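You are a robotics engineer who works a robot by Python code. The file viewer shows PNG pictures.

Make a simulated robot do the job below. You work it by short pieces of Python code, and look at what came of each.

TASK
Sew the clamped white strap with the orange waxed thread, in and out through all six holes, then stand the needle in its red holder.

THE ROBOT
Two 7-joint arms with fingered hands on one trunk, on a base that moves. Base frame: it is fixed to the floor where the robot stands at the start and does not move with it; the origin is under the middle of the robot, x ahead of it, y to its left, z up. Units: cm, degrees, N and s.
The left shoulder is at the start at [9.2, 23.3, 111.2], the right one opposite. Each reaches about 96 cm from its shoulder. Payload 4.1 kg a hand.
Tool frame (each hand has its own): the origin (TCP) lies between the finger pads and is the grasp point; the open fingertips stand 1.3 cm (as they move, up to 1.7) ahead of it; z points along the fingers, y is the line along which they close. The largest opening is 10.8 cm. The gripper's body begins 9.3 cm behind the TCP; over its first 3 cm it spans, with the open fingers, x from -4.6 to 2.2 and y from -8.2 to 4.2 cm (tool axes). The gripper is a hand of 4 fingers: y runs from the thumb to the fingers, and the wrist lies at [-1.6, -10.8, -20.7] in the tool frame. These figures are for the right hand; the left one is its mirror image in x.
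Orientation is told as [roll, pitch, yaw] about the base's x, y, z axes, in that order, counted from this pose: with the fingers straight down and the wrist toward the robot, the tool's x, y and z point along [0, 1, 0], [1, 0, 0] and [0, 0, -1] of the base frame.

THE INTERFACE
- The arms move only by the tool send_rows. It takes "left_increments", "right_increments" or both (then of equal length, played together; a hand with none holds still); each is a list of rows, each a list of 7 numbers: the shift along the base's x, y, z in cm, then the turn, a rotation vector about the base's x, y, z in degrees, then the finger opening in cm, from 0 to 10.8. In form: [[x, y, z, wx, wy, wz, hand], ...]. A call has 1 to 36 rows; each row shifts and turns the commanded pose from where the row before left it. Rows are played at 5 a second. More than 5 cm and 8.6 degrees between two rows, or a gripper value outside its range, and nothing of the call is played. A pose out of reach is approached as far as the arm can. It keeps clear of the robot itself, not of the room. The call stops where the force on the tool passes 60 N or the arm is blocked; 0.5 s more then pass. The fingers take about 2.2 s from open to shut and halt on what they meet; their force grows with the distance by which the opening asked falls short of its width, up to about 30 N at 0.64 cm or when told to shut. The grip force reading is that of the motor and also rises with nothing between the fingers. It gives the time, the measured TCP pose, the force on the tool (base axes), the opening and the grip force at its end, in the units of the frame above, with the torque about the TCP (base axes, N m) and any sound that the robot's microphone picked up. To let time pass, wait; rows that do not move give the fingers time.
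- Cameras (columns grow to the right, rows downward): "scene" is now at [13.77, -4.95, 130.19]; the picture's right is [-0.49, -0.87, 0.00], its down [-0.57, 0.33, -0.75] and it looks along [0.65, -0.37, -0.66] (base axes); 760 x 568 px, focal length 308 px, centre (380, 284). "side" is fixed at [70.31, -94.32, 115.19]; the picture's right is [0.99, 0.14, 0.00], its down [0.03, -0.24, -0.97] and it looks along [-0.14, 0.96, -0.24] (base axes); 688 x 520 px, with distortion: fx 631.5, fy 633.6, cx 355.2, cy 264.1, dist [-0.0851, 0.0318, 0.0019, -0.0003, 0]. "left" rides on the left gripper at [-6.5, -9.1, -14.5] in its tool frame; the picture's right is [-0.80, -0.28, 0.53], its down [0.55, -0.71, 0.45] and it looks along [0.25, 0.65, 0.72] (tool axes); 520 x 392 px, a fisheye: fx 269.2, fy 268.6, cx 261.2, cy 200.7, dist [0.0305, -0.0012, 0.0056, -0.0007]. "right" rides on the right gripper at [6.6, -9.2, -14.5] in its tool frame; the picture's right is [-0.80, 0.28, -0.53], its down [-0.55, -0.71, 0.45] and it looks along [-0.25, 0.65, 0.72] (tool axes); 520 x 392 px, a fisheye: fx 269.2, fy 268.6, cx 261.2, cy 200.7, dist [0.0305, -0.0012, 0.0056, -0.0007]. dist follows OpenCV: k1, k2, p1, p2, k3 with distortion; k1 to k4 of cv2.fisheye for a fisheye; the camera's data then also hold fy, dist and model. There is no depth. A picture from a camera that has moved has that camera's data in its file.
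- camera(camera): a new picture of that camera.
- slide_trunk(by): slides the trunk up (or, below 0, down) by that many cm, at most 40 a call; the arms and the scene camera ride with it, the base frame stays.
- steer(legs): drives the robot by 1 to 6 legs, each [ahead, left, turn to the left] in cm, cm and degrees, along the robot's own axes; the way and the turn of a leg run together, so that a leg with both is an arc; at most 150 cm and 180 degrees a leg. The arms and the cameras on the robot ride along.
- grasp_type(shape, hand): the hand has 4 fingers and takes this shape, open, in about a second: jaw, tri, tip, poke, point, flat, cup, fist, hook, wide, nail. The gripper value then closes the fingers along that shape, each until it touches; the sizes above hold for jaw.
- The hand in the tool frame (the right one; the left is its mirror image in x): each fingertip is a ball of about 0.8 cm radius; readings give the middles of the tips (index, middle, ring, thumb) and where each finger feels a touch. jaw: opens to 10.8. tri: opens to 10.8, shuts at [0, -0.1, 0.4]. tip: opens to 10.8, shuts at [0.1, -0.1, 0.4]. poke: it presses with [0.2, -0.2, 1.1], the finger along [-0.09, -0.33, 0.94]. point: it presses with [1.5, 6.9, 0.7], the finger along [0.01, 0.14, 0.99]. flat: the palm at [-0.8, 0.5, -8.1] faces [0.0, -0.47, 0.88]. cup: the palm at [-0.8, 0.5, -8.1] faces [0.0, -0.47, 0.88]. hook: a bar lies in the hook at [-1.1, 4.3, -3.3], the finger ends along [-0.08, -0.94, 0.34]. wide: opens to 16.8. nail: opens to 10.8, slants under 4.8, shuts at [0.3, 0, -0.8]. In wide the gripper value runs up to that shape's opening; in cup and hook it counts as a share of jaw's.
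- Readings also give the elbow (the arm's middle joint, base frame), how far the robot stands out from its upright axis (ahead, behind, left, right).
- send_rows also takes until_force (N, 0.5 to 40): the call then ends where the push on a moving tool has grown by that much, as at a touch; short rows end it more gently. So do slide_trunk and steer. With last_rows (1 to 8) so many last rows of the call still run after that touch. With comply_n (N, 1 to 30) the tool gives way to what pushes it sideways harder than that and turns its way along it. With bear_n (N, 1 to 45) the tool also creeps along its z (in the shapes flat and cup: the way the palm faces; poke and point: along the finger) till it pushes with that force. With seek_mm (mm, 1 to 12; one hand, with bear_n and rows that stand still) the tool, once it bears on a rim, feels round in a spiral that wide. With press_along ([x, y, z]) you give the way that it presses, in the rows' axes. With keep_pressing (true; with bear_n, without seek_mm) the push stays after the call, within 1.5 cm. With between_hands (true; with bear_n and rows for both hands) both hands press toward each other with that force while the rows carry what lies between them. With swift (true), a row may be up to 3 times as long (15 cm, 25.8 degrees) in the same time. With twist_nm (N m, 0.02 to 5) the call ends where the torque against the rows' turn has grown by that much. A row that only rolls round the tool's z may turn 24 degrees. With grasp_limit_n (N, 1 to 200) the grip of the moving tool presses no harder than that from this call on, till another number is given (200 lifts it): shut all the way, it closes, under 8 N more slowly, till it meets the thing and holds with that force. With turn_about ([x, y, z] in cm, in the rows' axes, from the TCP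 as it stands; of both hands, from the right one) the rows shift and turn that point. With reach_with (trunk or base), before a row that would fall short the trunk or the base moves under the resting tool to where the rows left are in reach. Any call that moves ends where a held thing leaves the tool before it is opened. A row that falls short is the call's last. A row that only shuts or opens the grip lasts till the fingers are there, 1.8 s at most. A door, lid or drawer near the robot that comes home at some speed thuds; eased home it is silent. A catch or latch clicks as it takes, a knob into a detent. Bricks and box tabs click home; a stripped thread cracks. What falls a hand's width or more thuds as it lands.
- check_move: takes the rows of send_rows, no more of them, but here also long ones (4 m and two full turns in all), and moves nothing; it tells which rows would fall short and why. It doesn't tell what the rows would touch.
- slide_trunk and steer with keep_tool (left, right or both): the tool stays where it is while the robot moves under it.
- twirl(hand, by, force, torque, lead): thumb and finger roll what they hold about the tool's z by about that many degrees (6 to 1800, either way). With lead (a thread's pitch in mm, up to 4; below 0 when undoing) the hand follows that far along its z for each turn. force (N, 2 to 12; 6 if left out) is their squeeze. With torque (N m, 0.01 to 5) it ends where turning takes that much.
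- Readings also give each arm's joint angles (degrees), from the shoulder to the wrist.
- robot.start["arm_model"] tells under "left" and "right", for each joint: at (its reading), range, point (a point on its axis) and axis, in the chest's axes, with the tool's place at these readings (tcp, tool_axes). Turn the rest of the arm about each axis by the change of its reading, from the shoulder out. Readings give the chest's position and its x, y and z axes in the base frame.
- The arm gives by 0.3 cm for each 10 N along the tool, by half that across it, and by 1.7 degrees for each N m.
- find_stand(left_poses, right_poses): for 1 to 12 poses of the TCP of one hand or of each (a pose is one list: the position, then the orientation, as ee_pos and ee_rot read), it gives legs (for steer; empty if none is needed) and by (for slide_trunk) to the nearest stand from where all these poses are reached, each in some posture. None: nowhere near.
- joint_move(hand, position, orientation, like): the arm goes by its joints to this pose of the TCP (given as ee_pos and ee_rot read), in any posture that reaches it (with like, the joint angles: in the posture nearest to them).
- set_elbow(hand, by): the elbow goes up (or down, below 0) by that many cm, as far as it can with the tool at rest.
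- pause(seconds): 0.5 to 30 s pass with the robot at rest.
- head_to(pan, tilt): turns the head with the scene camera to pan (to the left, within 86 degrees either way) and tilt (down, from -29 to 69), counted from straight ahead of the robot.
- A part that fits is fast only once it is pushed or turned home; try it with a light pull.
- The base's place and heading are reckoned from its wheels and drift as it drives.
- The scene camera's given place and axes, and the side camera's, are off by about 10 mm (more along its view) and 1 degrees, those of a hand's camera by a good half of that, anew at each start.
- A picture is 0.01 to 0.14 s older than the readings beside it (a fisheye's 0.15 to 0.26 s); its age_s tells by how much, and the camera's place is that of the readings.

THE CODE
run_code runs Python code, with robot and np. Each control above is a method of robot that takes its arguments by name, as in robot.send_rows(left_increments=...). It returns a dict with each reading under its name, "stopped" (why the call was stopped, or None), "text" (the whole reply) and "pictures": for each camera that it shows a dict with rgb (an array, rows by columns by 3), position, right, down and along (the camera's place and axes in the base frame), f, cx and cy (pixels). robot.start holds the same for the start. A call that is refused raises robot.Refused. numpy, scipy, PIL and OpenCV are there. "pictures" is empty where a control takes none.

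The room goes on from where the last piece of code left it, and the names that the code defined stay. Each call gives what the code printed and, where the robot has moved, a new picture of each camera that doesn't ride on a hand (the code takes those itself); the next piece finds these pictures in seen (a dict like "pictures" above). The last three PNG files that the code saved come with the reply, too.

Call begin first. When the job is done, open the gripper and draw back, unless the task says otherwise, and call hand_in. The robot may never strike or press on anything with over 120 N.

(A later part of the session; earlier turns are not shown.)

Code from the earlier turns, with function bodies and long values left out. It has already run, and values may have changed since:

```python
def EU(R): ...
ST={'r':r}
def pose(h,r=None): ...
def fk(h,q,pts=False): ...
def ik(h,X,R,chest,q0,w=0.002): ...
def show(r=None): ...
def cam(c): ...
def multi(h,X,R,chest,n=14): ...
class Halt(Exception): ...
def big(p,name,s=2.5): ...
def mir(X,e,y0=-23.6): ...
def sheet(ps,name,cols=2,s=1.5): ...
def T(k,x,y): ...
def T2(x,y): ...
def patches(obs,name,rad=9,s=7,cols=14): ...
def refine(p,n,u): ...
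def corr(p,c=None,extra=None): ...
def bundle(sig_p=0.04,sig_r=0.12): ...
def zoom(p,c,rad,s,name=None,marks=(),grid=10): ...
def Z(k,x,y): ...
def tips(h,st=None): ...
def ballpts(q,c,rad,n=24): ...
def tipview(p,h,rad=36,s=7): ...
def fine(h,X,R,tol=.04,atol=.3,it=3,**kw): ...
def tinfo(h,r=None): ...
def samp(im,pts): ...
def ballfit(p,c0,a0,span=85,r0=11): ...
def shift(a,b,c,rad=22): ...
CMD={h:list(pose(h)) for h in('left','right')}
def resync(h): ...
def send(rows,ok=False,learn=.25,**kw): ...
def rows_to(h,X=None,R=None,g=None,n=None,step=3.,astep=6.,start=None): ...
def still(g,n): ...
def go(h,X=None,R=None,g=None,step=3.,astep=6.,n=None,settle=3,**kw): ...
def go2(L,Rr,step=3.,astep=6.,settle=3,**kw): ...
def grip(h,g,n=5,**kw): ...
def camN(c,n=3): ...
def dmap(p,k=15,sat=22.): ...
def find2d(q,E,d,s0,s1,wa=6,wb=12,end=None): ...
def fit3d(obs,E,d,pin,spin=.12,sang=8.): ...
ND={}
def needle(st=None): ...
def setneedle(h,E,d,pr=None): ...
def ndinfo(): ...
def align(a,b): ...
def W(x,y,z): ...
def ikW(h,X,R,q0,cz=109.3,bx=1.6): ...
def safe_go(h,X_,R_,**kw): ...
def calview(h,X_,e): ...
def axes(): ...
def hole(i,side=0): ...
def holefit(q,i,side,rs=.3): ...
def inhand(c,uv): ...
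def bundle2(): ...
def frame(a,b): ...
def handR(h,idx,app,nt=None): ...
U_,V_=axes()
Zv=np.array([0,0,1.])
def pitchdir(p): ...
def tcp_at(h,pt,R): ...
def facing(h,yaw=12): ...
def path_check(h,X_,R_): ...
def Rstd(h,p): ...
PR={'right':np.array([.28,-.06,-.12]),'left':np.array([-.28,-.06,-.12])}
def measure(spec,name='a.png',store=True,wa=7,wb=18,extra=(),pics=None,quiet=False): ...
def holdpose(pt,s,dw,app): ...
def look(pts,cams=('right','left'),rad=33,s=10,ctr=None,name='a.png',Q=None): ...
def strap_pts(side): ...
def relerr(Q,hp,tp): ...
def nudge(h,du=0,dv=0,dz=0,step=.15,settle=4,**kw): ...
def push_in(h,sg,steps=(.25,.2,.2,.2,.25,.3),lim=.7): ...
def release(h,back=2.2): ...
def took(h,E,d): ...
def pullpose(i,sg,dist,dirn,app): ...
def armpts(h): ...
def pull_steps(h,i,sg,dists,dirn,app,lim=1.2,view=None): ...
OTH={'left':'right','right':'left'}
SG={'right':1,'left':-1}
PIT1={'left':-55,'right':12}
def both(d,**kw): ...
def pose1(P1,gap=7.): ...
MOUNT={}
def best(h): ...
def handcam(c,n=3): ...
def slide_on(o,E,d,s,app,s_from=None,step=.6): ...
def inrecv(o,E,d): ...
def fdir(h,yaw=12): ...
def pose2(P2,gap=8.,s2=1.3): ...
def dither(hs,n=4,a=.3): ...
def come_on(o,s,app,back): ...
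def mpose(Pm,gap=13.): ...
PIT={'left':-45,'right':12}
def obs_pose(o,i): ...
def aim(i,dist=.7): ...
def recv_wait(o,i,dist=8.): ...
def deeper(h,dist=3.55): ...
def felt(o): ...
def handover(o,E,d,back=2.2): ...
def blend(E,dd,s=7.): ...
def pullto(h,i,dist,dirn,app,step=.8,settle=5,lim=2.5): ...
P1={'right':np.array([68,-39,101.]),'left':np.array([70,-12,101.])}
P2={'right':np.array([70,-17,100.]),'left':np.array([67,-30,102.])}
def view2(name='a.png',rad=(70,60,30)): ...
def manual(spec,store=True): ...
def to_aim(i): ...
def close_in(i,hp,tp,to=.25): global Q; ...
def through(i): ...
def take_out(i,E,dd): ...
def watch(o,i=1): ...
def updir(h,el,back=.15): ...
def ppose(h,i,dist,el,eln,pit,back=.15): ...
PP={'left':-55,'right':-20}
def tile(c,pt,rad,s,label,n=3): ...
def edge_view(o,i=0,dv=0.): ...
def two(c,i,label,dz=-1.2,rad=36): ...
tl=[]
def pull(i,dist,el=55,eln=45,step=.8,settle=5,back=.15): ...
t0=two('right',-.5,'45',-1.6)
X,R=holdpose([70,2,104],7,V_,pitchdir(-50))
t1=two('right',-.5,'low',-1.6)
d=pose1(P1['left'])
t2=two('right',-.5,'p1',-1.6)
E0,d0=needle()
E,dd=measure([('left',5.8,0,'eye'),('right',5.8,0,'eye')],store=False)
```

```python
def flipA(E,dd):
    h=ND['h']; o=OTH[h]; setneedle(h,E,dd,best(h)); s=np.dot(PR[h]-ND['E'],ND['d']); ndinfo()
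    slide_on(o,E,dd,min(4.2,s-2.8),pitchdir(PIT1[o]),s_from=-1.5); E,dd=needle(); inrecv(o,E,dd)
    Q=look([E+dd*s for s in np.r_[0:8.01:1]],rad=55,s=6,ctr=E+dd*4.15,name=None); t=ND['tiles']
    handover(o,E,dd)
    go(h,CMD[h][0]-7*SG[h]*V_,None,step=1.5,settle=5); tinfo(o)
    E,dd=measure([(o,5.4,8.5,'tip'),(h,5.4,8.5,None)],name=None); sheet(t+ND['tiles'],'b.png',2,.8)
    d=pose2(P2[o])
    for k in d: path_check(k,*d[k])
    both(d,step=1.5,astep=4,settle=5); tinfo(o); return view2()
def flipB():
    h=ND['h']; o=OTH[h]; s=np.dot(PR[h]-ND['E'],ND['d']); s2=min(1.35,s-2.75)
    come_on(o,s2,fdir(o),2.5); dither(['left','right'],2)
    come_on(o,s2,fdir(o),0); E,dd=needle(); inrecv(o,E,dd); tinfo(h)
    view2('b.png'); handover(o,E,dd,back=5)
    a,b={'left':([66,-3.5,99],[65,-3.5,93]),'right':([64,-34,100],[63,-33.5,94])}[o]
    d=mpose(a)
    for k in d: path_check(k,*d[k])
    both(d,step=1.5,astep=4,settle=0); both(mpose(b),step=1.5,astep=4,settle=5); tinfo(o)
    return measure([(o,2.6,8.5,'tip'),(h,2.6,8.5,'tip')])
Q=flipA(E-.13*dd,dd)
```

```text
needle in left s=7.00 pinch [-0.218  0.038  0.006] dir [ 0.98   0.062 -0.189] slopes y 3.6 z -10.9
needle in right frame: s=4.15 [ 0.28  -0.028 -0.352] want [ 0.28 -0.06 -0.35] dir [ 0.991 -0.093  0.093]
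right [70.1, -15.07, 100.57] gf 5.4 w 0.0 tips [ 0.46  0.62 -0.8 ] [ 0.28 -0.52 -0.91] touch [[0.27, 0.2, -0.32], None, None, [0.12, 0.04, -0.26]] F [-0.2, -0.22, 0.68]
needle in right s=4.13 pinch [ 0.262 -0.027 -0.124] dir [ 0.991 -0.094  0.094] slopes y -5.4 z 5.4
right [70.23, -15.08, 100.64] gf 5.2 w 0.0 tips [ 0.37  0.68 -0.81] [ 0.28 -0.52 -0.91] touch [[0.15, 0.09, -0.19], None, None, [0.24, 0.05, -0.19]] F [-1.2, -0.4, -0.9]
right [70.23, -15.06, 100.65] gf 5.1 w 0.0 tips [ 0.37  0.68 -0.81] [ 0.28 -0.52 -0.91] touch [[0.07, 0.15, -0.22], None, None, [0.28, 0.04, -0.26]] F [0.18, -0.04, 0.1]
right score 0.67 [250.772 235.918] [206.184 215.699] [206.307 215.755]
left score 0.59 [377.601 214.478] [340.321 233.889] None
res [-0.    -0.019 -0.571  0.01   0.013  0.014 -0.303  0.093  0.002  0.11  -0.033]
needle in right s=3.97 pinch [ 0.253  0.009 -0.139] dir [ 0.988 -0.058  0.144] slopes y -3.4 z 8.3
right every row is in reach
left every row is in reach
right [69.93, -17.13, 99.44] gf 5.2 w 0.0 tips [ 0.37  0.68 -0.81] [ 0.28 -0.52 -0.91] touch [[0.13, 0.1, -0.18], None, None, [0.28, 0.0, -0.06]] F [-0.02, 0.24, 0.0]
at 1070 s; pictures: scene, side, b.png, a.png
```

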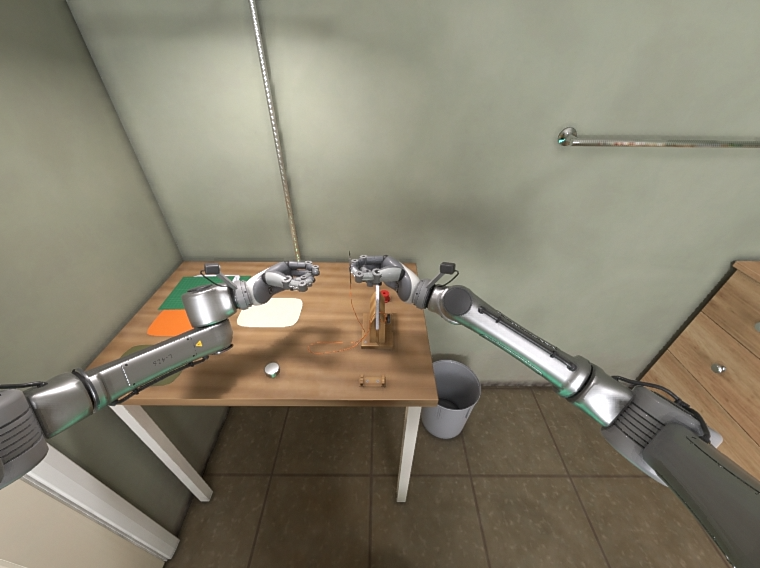

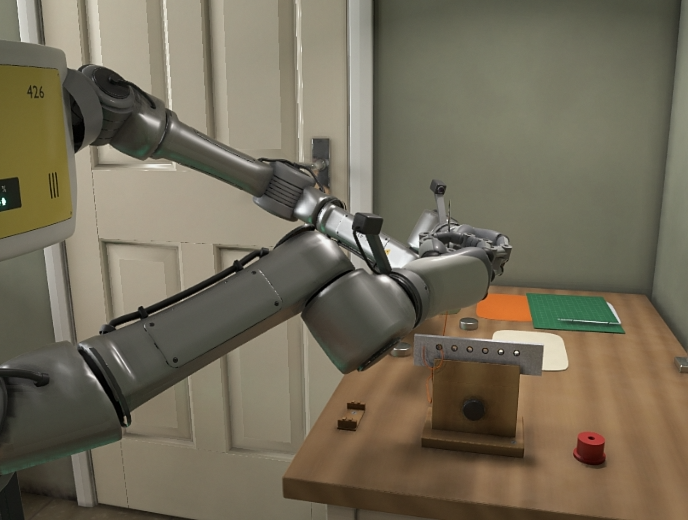

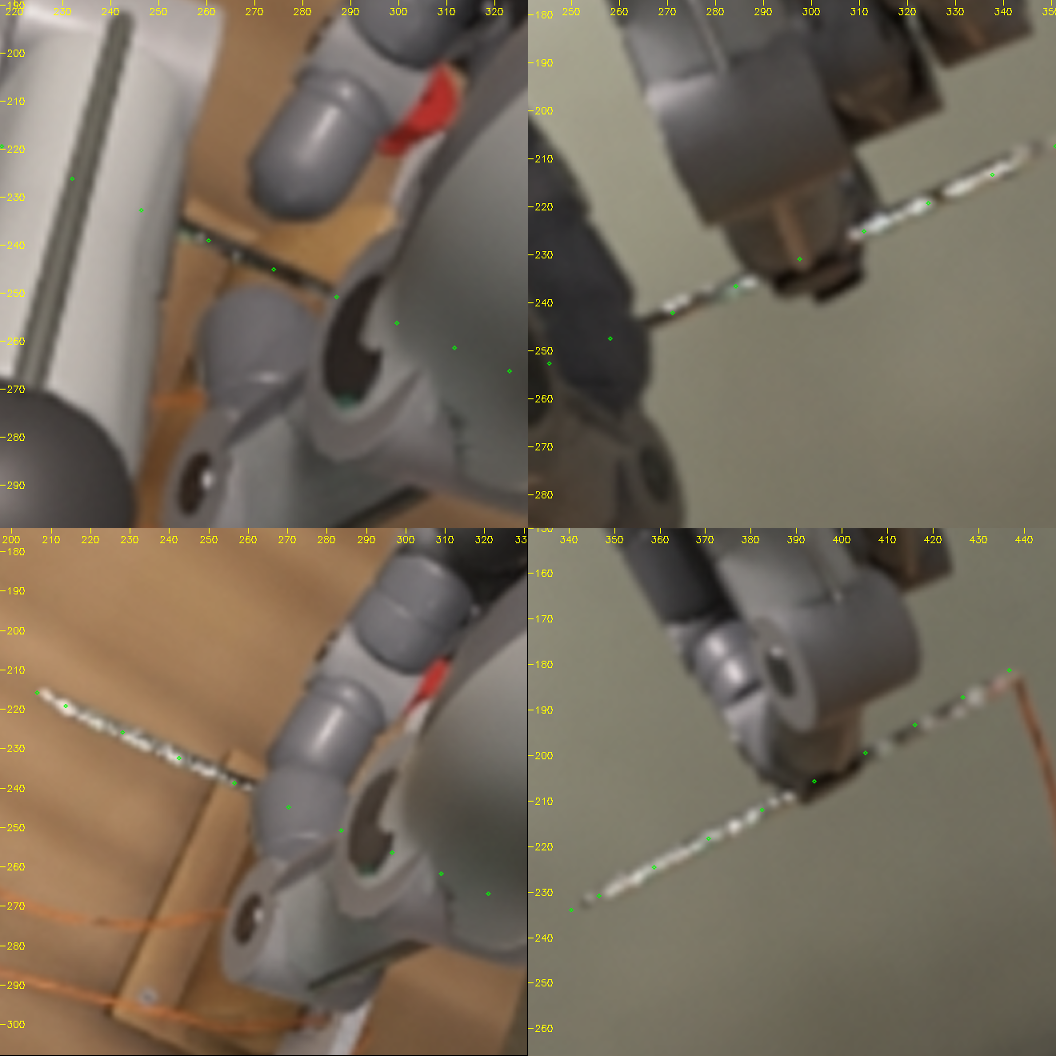

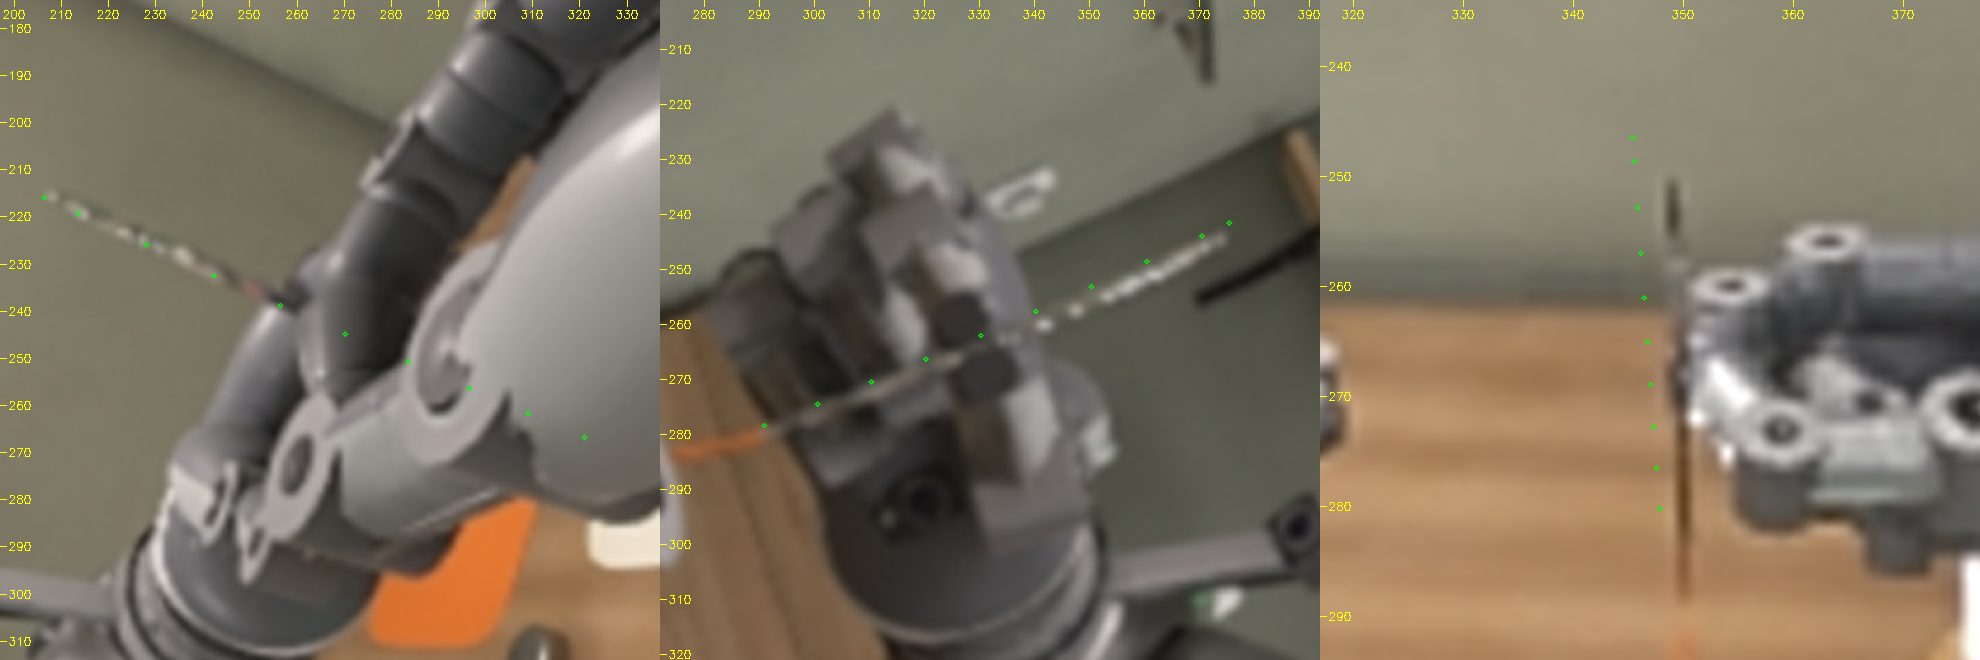

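```python
pin=ND['E']+3.97*ND['d']+[0,0,.04]; dnew=np.array([1,-.075,.112]); dnew/=np.linalg.norm(dnew); ND['d']=dnew; ND['E']=pin-4.1*dnew; ndinfo()
E,dd=flipB()
```

```text
needle in right s=4.10 pinch [ 0.257  0.009 -0.098] dir [ 0.991 -0.074  0.111] slopes y -4.3 z 6.4
dither left [ 0.051 -0.025 -0.014]
dither right [-0.118 -0.22  -0.04 ]
needle in left frame: s=1.32 [-0.28  -0.066 -0.392] want [-0.28 -0.06 -0.35] dir [-0.99  -0.099  0.096]
right [69.82, -17.11, 99.51] gf 4.6 w 0.0 tips [ 0.37  0.68 -0.81] [ 0.28 -0.52 -0.91] touch [[0.23, 0.06, -0.22], None, None, [0.26, 0.0, -0.15]] F [-0.17, -0.13, 0.1]
left [69.82, -17.57, 96.58] gf 5.0 w 0.0 tips [-0.36  0.73 -0.75] [-0.33 -0.51 -0.91] touch [[-0.16, 0.21, -0.3], None, None, [-0.2, 0.12, -0.22]] F [-0.37, 0.7, 0.05]
needle in left s=1.30 pinch [-0.261 -0.064 -0.163] dir [-0.99  -0.099  0.097] slopes y 5.7 z -5.6
left [69.82, -17.62, 96.58] gf 7.9 w 0.0 tips [-0.27  0.6  -0.84] [-0.3  -0.4  -0.92] touch [[-0.08, 0.19, -0.24], None, None, [-0.18, 0.11, -0.26]] F [0.5, -0.2, 0.8]
left every row is in reach
right every row is in reach
left [65.19, -3.39, 92.84] gf 7.9 w 0.0 tips [-0.27  0.6  -0.84] [-0.3  -0.4  -0.92] touch [[-0.17, 0.21, -0.23], None, None, [-0.19, 0.13, -0.11]] F [-0.04, 0.13, 0.04]
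left score 0.72 [274.513 238.242] [351.333 202.273] [350.03  202.883]
right score 0.66 [105.335 159.713] [192.665 193.762] [194.012 194.287]
res [ 0.037 -0.142  2.397  0.016  0.016 -0.01  -0.293  0.072  1.03   0.882 -0.198 -0.896]
needle in left s=1.27 pinch [-0.217  0.196  0.006] dir [-0.98  -0.033  0.197] slopes y 1.9 z -11.3
at 1096 s; pictures: scene, side, b.png, a.png
```

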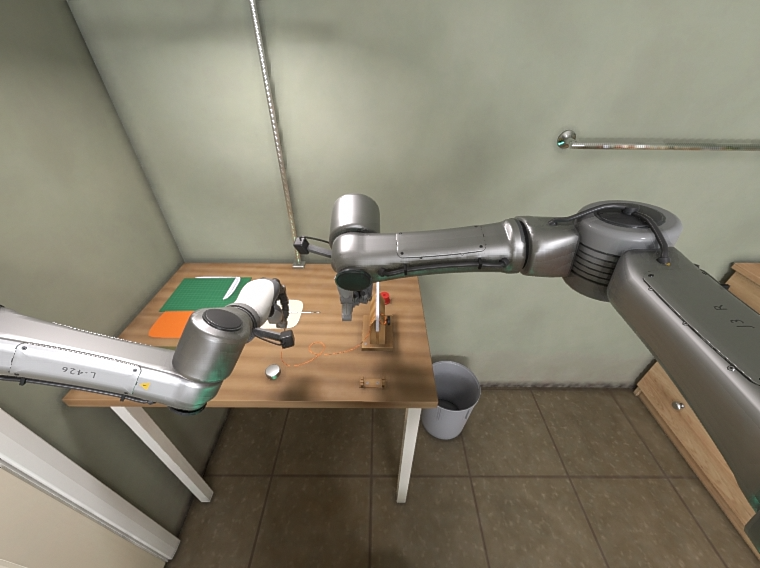

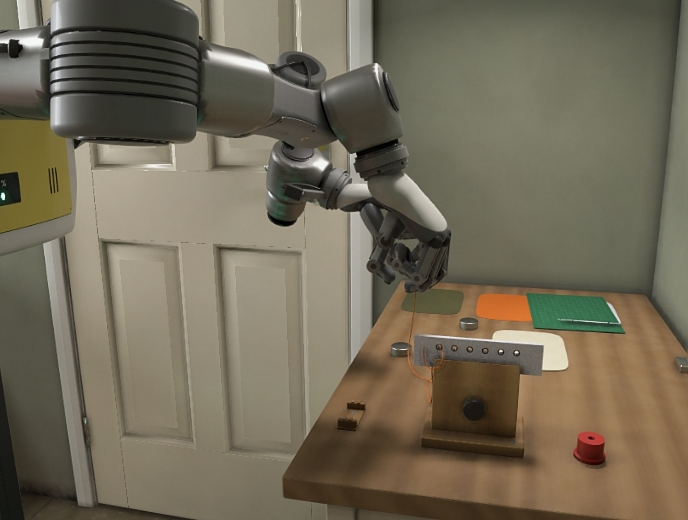

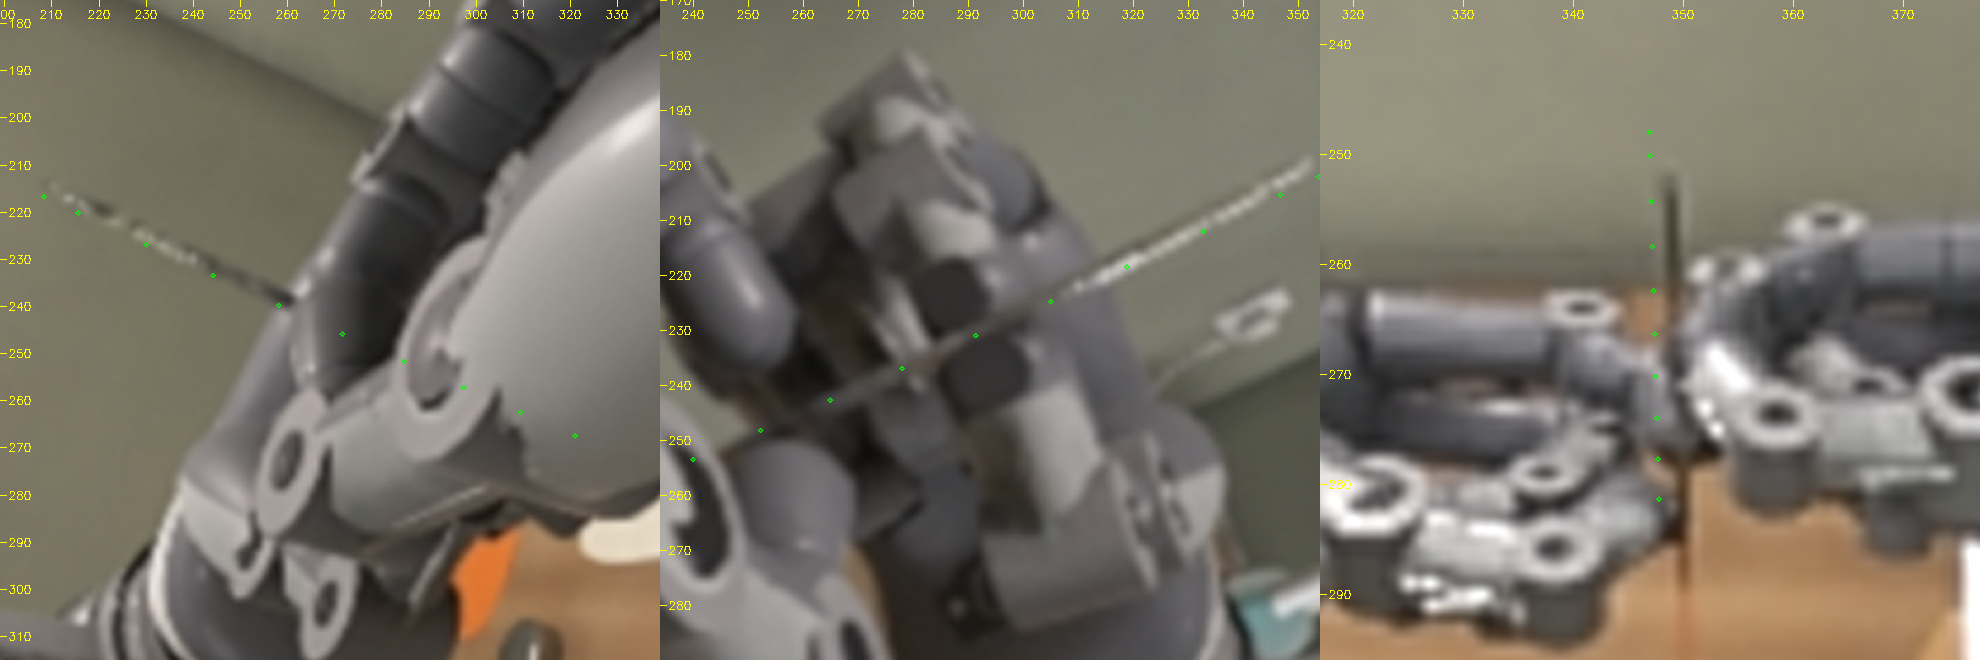

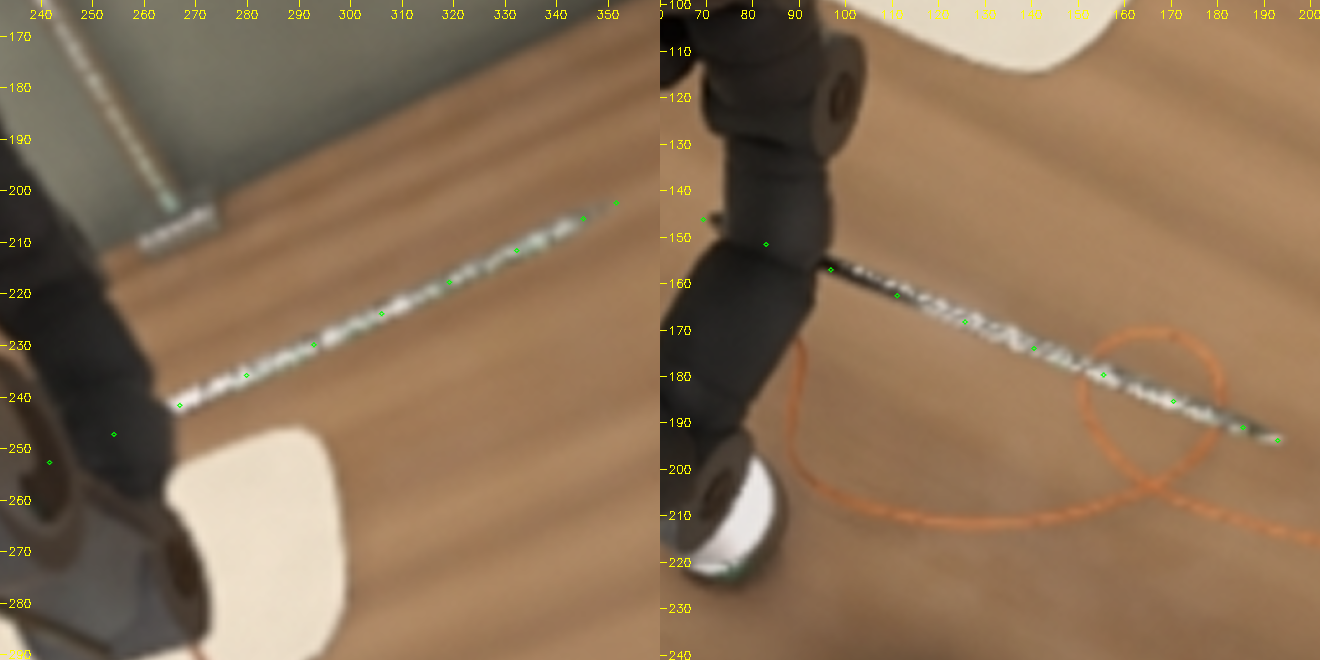

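```python
i=1; Q=to_aim(i)
```

```text
right every row is in reach
left every row is in reach
left [71.77, -14.78, 87.22] gf 8.0 w 0.0 tips [-0.33  0.64 -0.78] [-0.3  -0.4  -0.92] touch [[-0.22, 0.22, -0.21], None, None, [-0.22, 0.11, -0.13]] F [-0.12, -0.1, -0.11]
{'right': [[234.7, 231.6], [226.9, 227.5]], 'left': [[360.2, 198.4], [351.5, 202.3]]}
at 1107 s; pictures: scene, side, a.png
```

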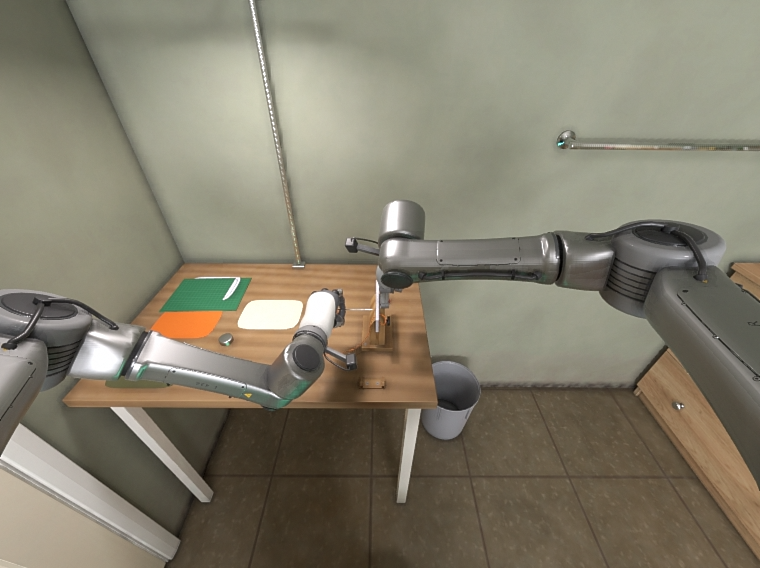

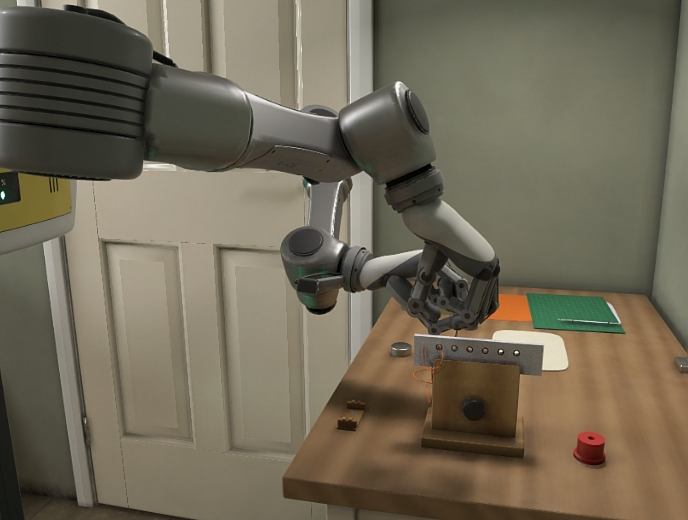

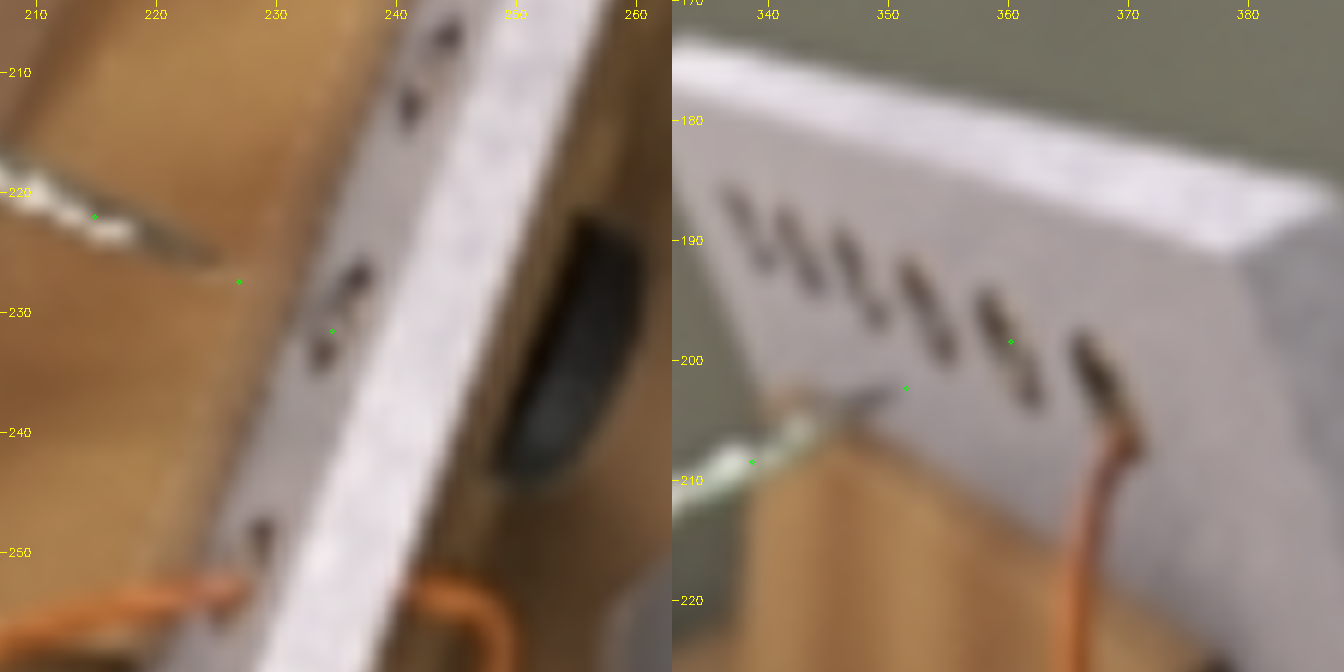

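```python
close_in(i,{'right':(235.3,230.3),'left':(360.2,199.0)},{'right':(226.6,227.0),'left':(351.4,202.3)})
```

```text
hole [ 71.214 -22.801  87.336] [0.006 0.006] tip [ 71.2   -22.087  87.413] [0.017 0.017] tip-hole UVZ [-0.073  0.71   0.077]
at 1110 s; pictures: scene, side, a.png
```

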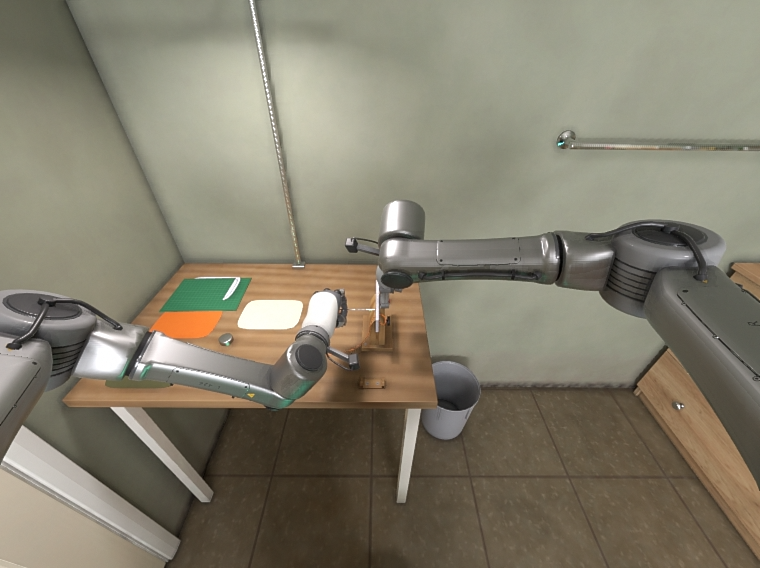

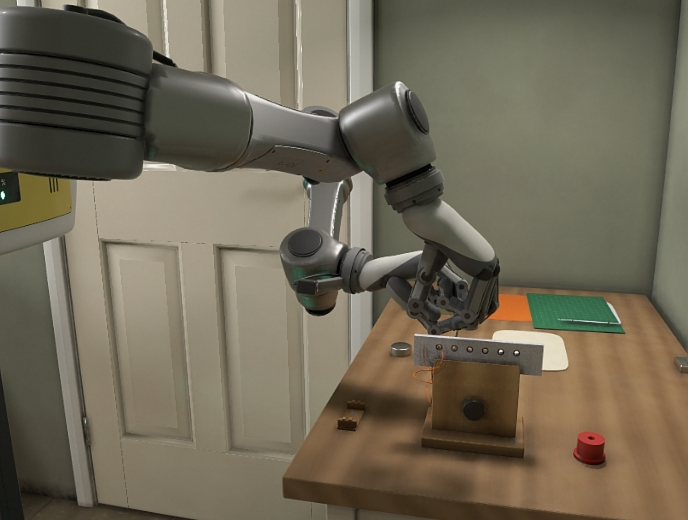

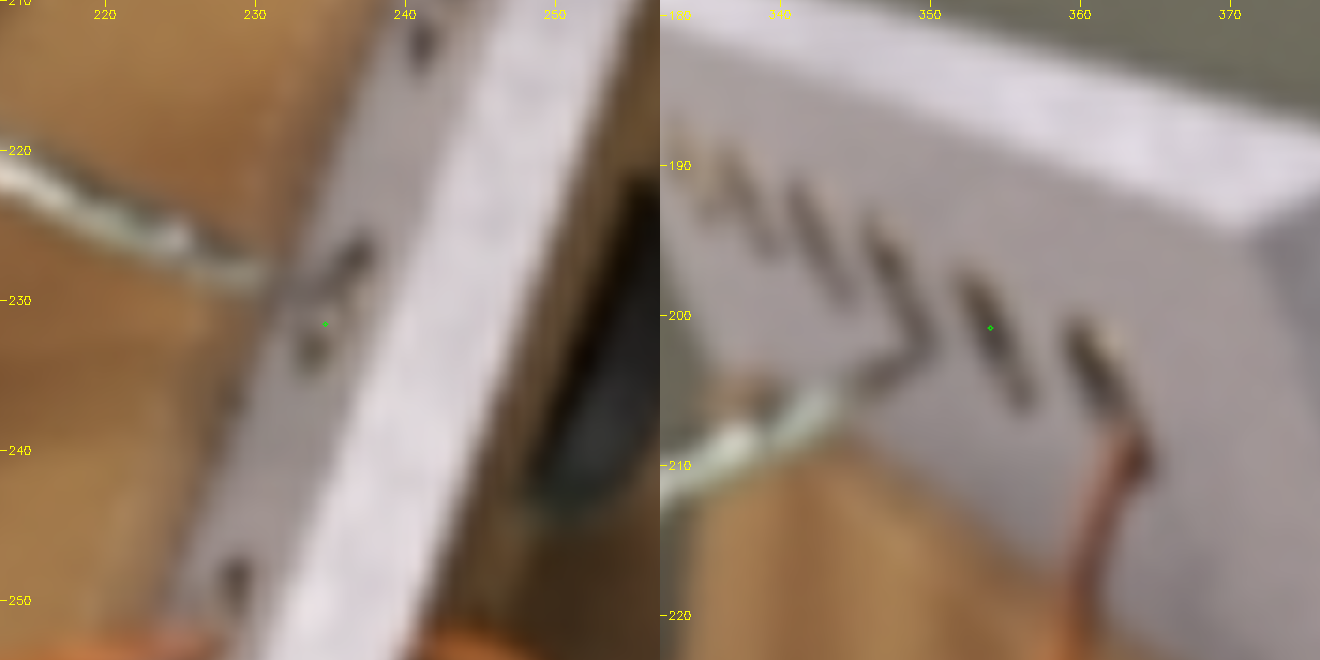

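```python
nudge('left',0,0,-.04,settle=2)
E,dd,ok=through(i)
if ok: Q=take_out(i,E,dd)
```

```text
in 0.25 F UVZ [-0.105  0.051 -0.1  ]
in 0.45 F UVZ [ 0.135 -0.059 -0.25 ]
in 0.65 F UVZ [-0.167  0.076  0.06 ]
in 0.85 F UVZ [-0.067  0.085 -0.03 ]
in 1.10 F UVZ [-0.12 -0.01 -0.16]
in 1.40 F UVZ [-0.1   -0.129 -0.18 ]
left [71.35, -19.92, 87.23] gf 8.5 w 0.0 tips [-0.33  0.64 -0.78] [-0.3  -0.46 -0.86] touch [[-0.16, 0.16, -0.18], None, None, [-0.23, 0.12, -0.18]] F [0.12, -0.18, 0.01]
right score 0.38 [165.467 195.906] [211.826 217.518] [211.915 217.56 ]
left score 0.66 [311.236 221.534] [349.143 203.469] None
res [-0.554  0.05   0.853  0.012 -0.036 -0.009  0.588 -0.317 -0.001  0.232 -0.134]
meas-pred [-0.125  0.212  0.023] angle 0.5
needle in right frame: s=7.02 [ 0.28  -0.039 -0.381] want [ 0.28 -0.06 -0.35] dir [-0.99   0.1   -0.098]
right [70.73, -26.26, 86.92] gf 5.2 w 0.01 tips [ 0.31  0.53 -0.71] [ 0.21 -0.64 -0.79] touch [[0.1, 0.02, -0.2], None, None, [0.03, -0.13, -0.21]] F [0.06, 0.07, 0.39]
needle in right s=7.04 pinch [ 0.263 -0.036 -0.153] dir [-0.99   0.1   -0.098] slopes y -5.8 z 5.7
right [70.73, -26.26, 86.93] gf 5.1 w 0.01 tips [ 0.39  0.57 -0.66] [ 0.15 -0.56 -0.82] touch [[0.21, 0.12, -0.12], None, None, [0.1, -0.11, -0.11]] F [0.1, 1.0, 1.0]
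right [70.4, -32.7, 87.08] gf 4.9 w 0.01 tips [ 0.39  0.57 -0.66] [ 0.15 -0.56 -0.82] touch [[0.19, 0.09, -0.19], None, None, [0.18, -0.07, -0.07]] F [-0.11, 0.07, -0.08]
at 1148 s; pictures: scene, side, b.png, a.png
```

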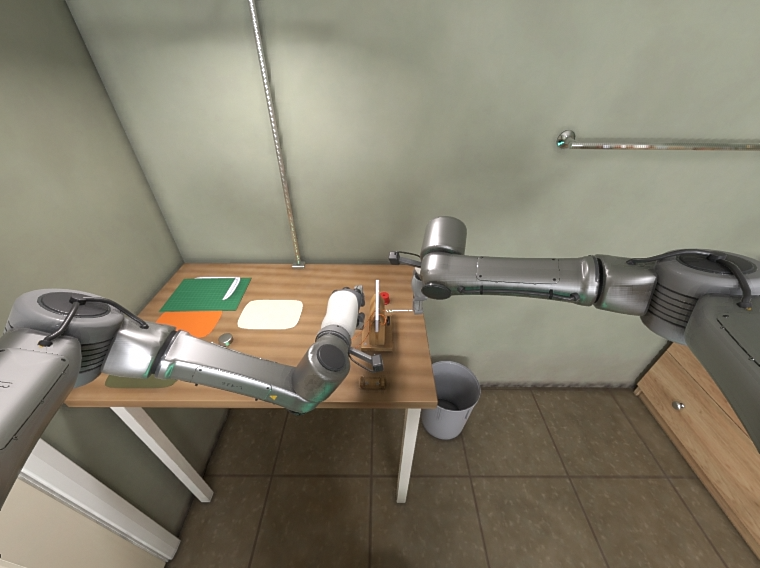

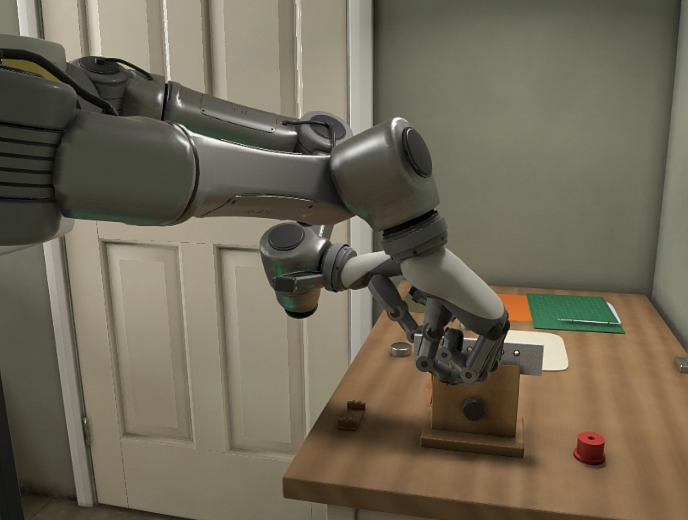

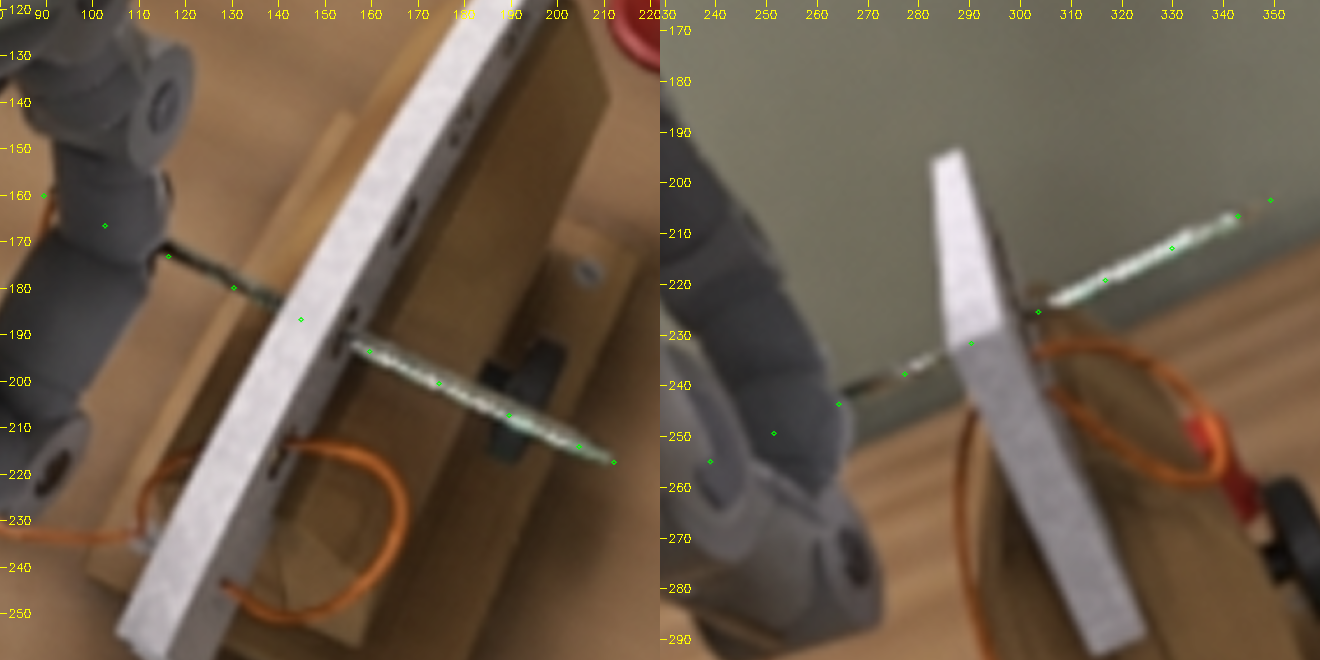

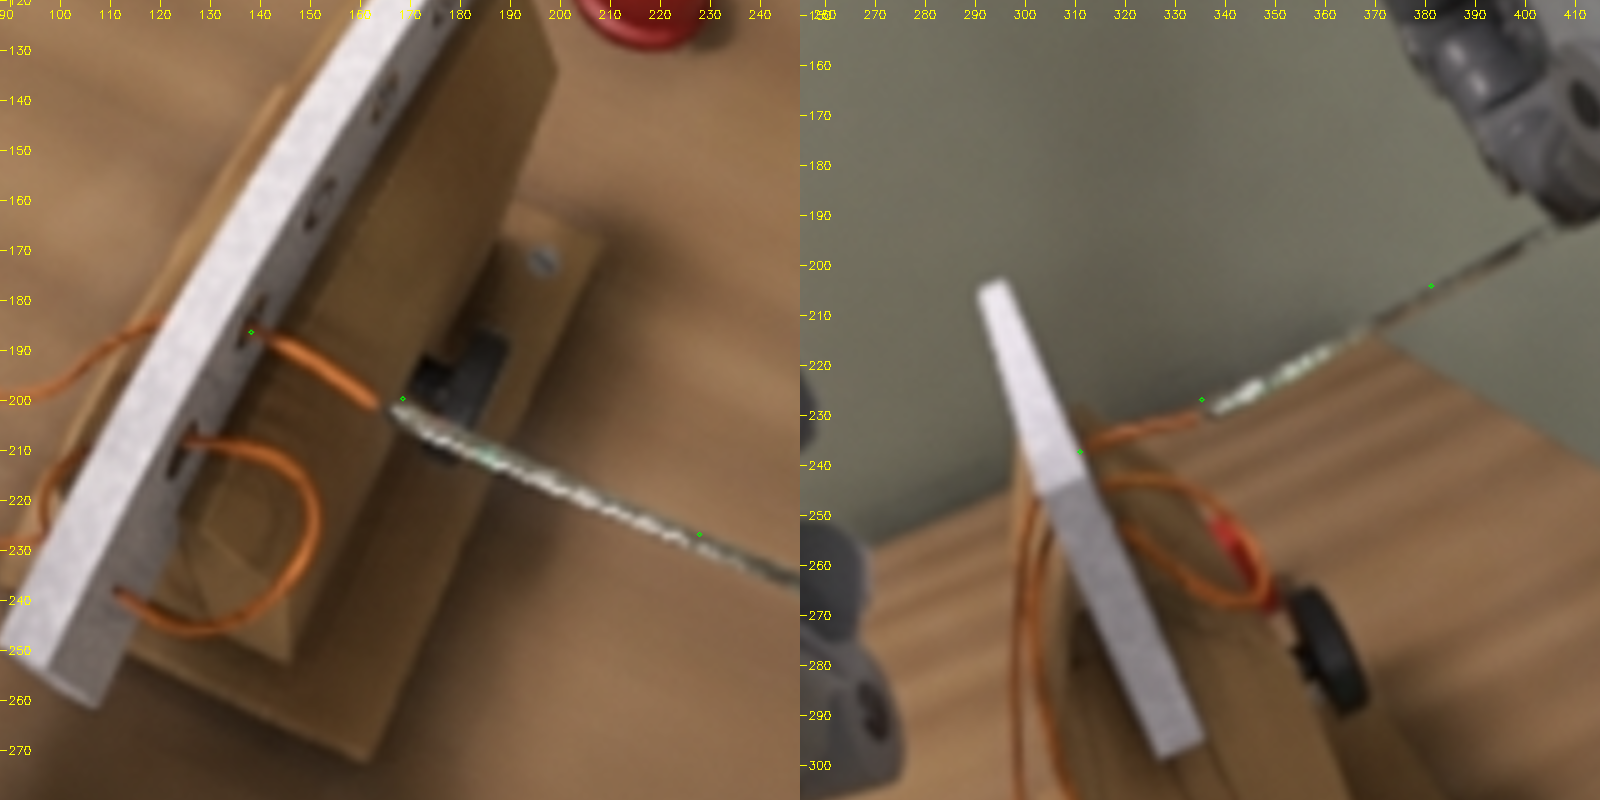

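```python
def top_view(o,i=1,dv=0.,pit=-18,up=1.5):
    R=Rstd(o,pit); m=MOUNT[o][0]; X=tcp_at(o,hole(i)+up*Zv,R); c=X+R@m
    return X-V_*((c-hole(i))@V_-dv),R
go('left',CMD['left'][0]+4.5*V_+1*Zv,None,step=1.2,settle=0)
X,R=top_view('left',1,.8); print(X); path_check('left',X,R); go('left',X,R,step=1.2,astep=4)
for dist in (32,57): X,R=ppose('right',1,dist,58,45,-20); print(X,EU(R)); path_check('right',X,R)
def two(c,i,label,dz=-.8,rad=45):
    pt=hole(i)+dz*Zv
    a=tile(c,pt,rad,480/2/rad,label); b=tile('side',pt,30,8,label,4); return np.vstack([a[:480,:480],b[:480,:480]])
tl=[]
for dist,el,eln in((10,10,8),(20,35,28),(32,55,45),(42,58,45),(48,58,45)):
    print(dist,'T %.2f'%pull(1,dist,el,eln))
    if dist>15: tl.append(two('left',.3,dist,-1.5,60))
sheet(tl,'a.png',4,1); show(); tinfo('right')
```

```text
[ 71.757 -16.385  88.558]
left every row is in reach
[ 63.45  -44.871 119.232] [-40.643 -23.589  -0.819]
right every row is in reach
[ 58.664 -57.618 140.199] [-40.643 -23.589  -0.819]
right every row is in reach
10 T 0.10
20 T 0.15
32 T -0.03
42 T -0.03
48 T 0.00
t 1171.9 stopped None
  left [71.78, -16.45, 88.52] [-7.6, -17.6, 0.8] F [0.8, 0.7, 0.8] w 1.19 gf 0.0 nail q [78.6, 47.7, -98.4, 112.1, 16.6, -68.1, 116.4] elb [47.47, 19.0, 114.75]
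  right [59.98, -52.96, 132.54] [-40.4, -24.0, -1.1] F [0.6, 0.6, -0.4] w 0.01 gf 8.0 nail q [115.7, 74.4, -82.8, 126.9, 52.9, -103.0, 58.8] elb [27.16, -70.06, 137.58]
right [59.98, -52.96, 132.54] gf 8.0 w 0.01 tips [ 0.42  0.44 -0.74] [ 0.15 -0.56 -0.82] touch [[0.13, 0.03, -0.18], None, None, [0.27, -0.03, -0.09]] F [-0.15, -0.17, -0.14]
at 1172 s; pictures: scene, side, a.png
```

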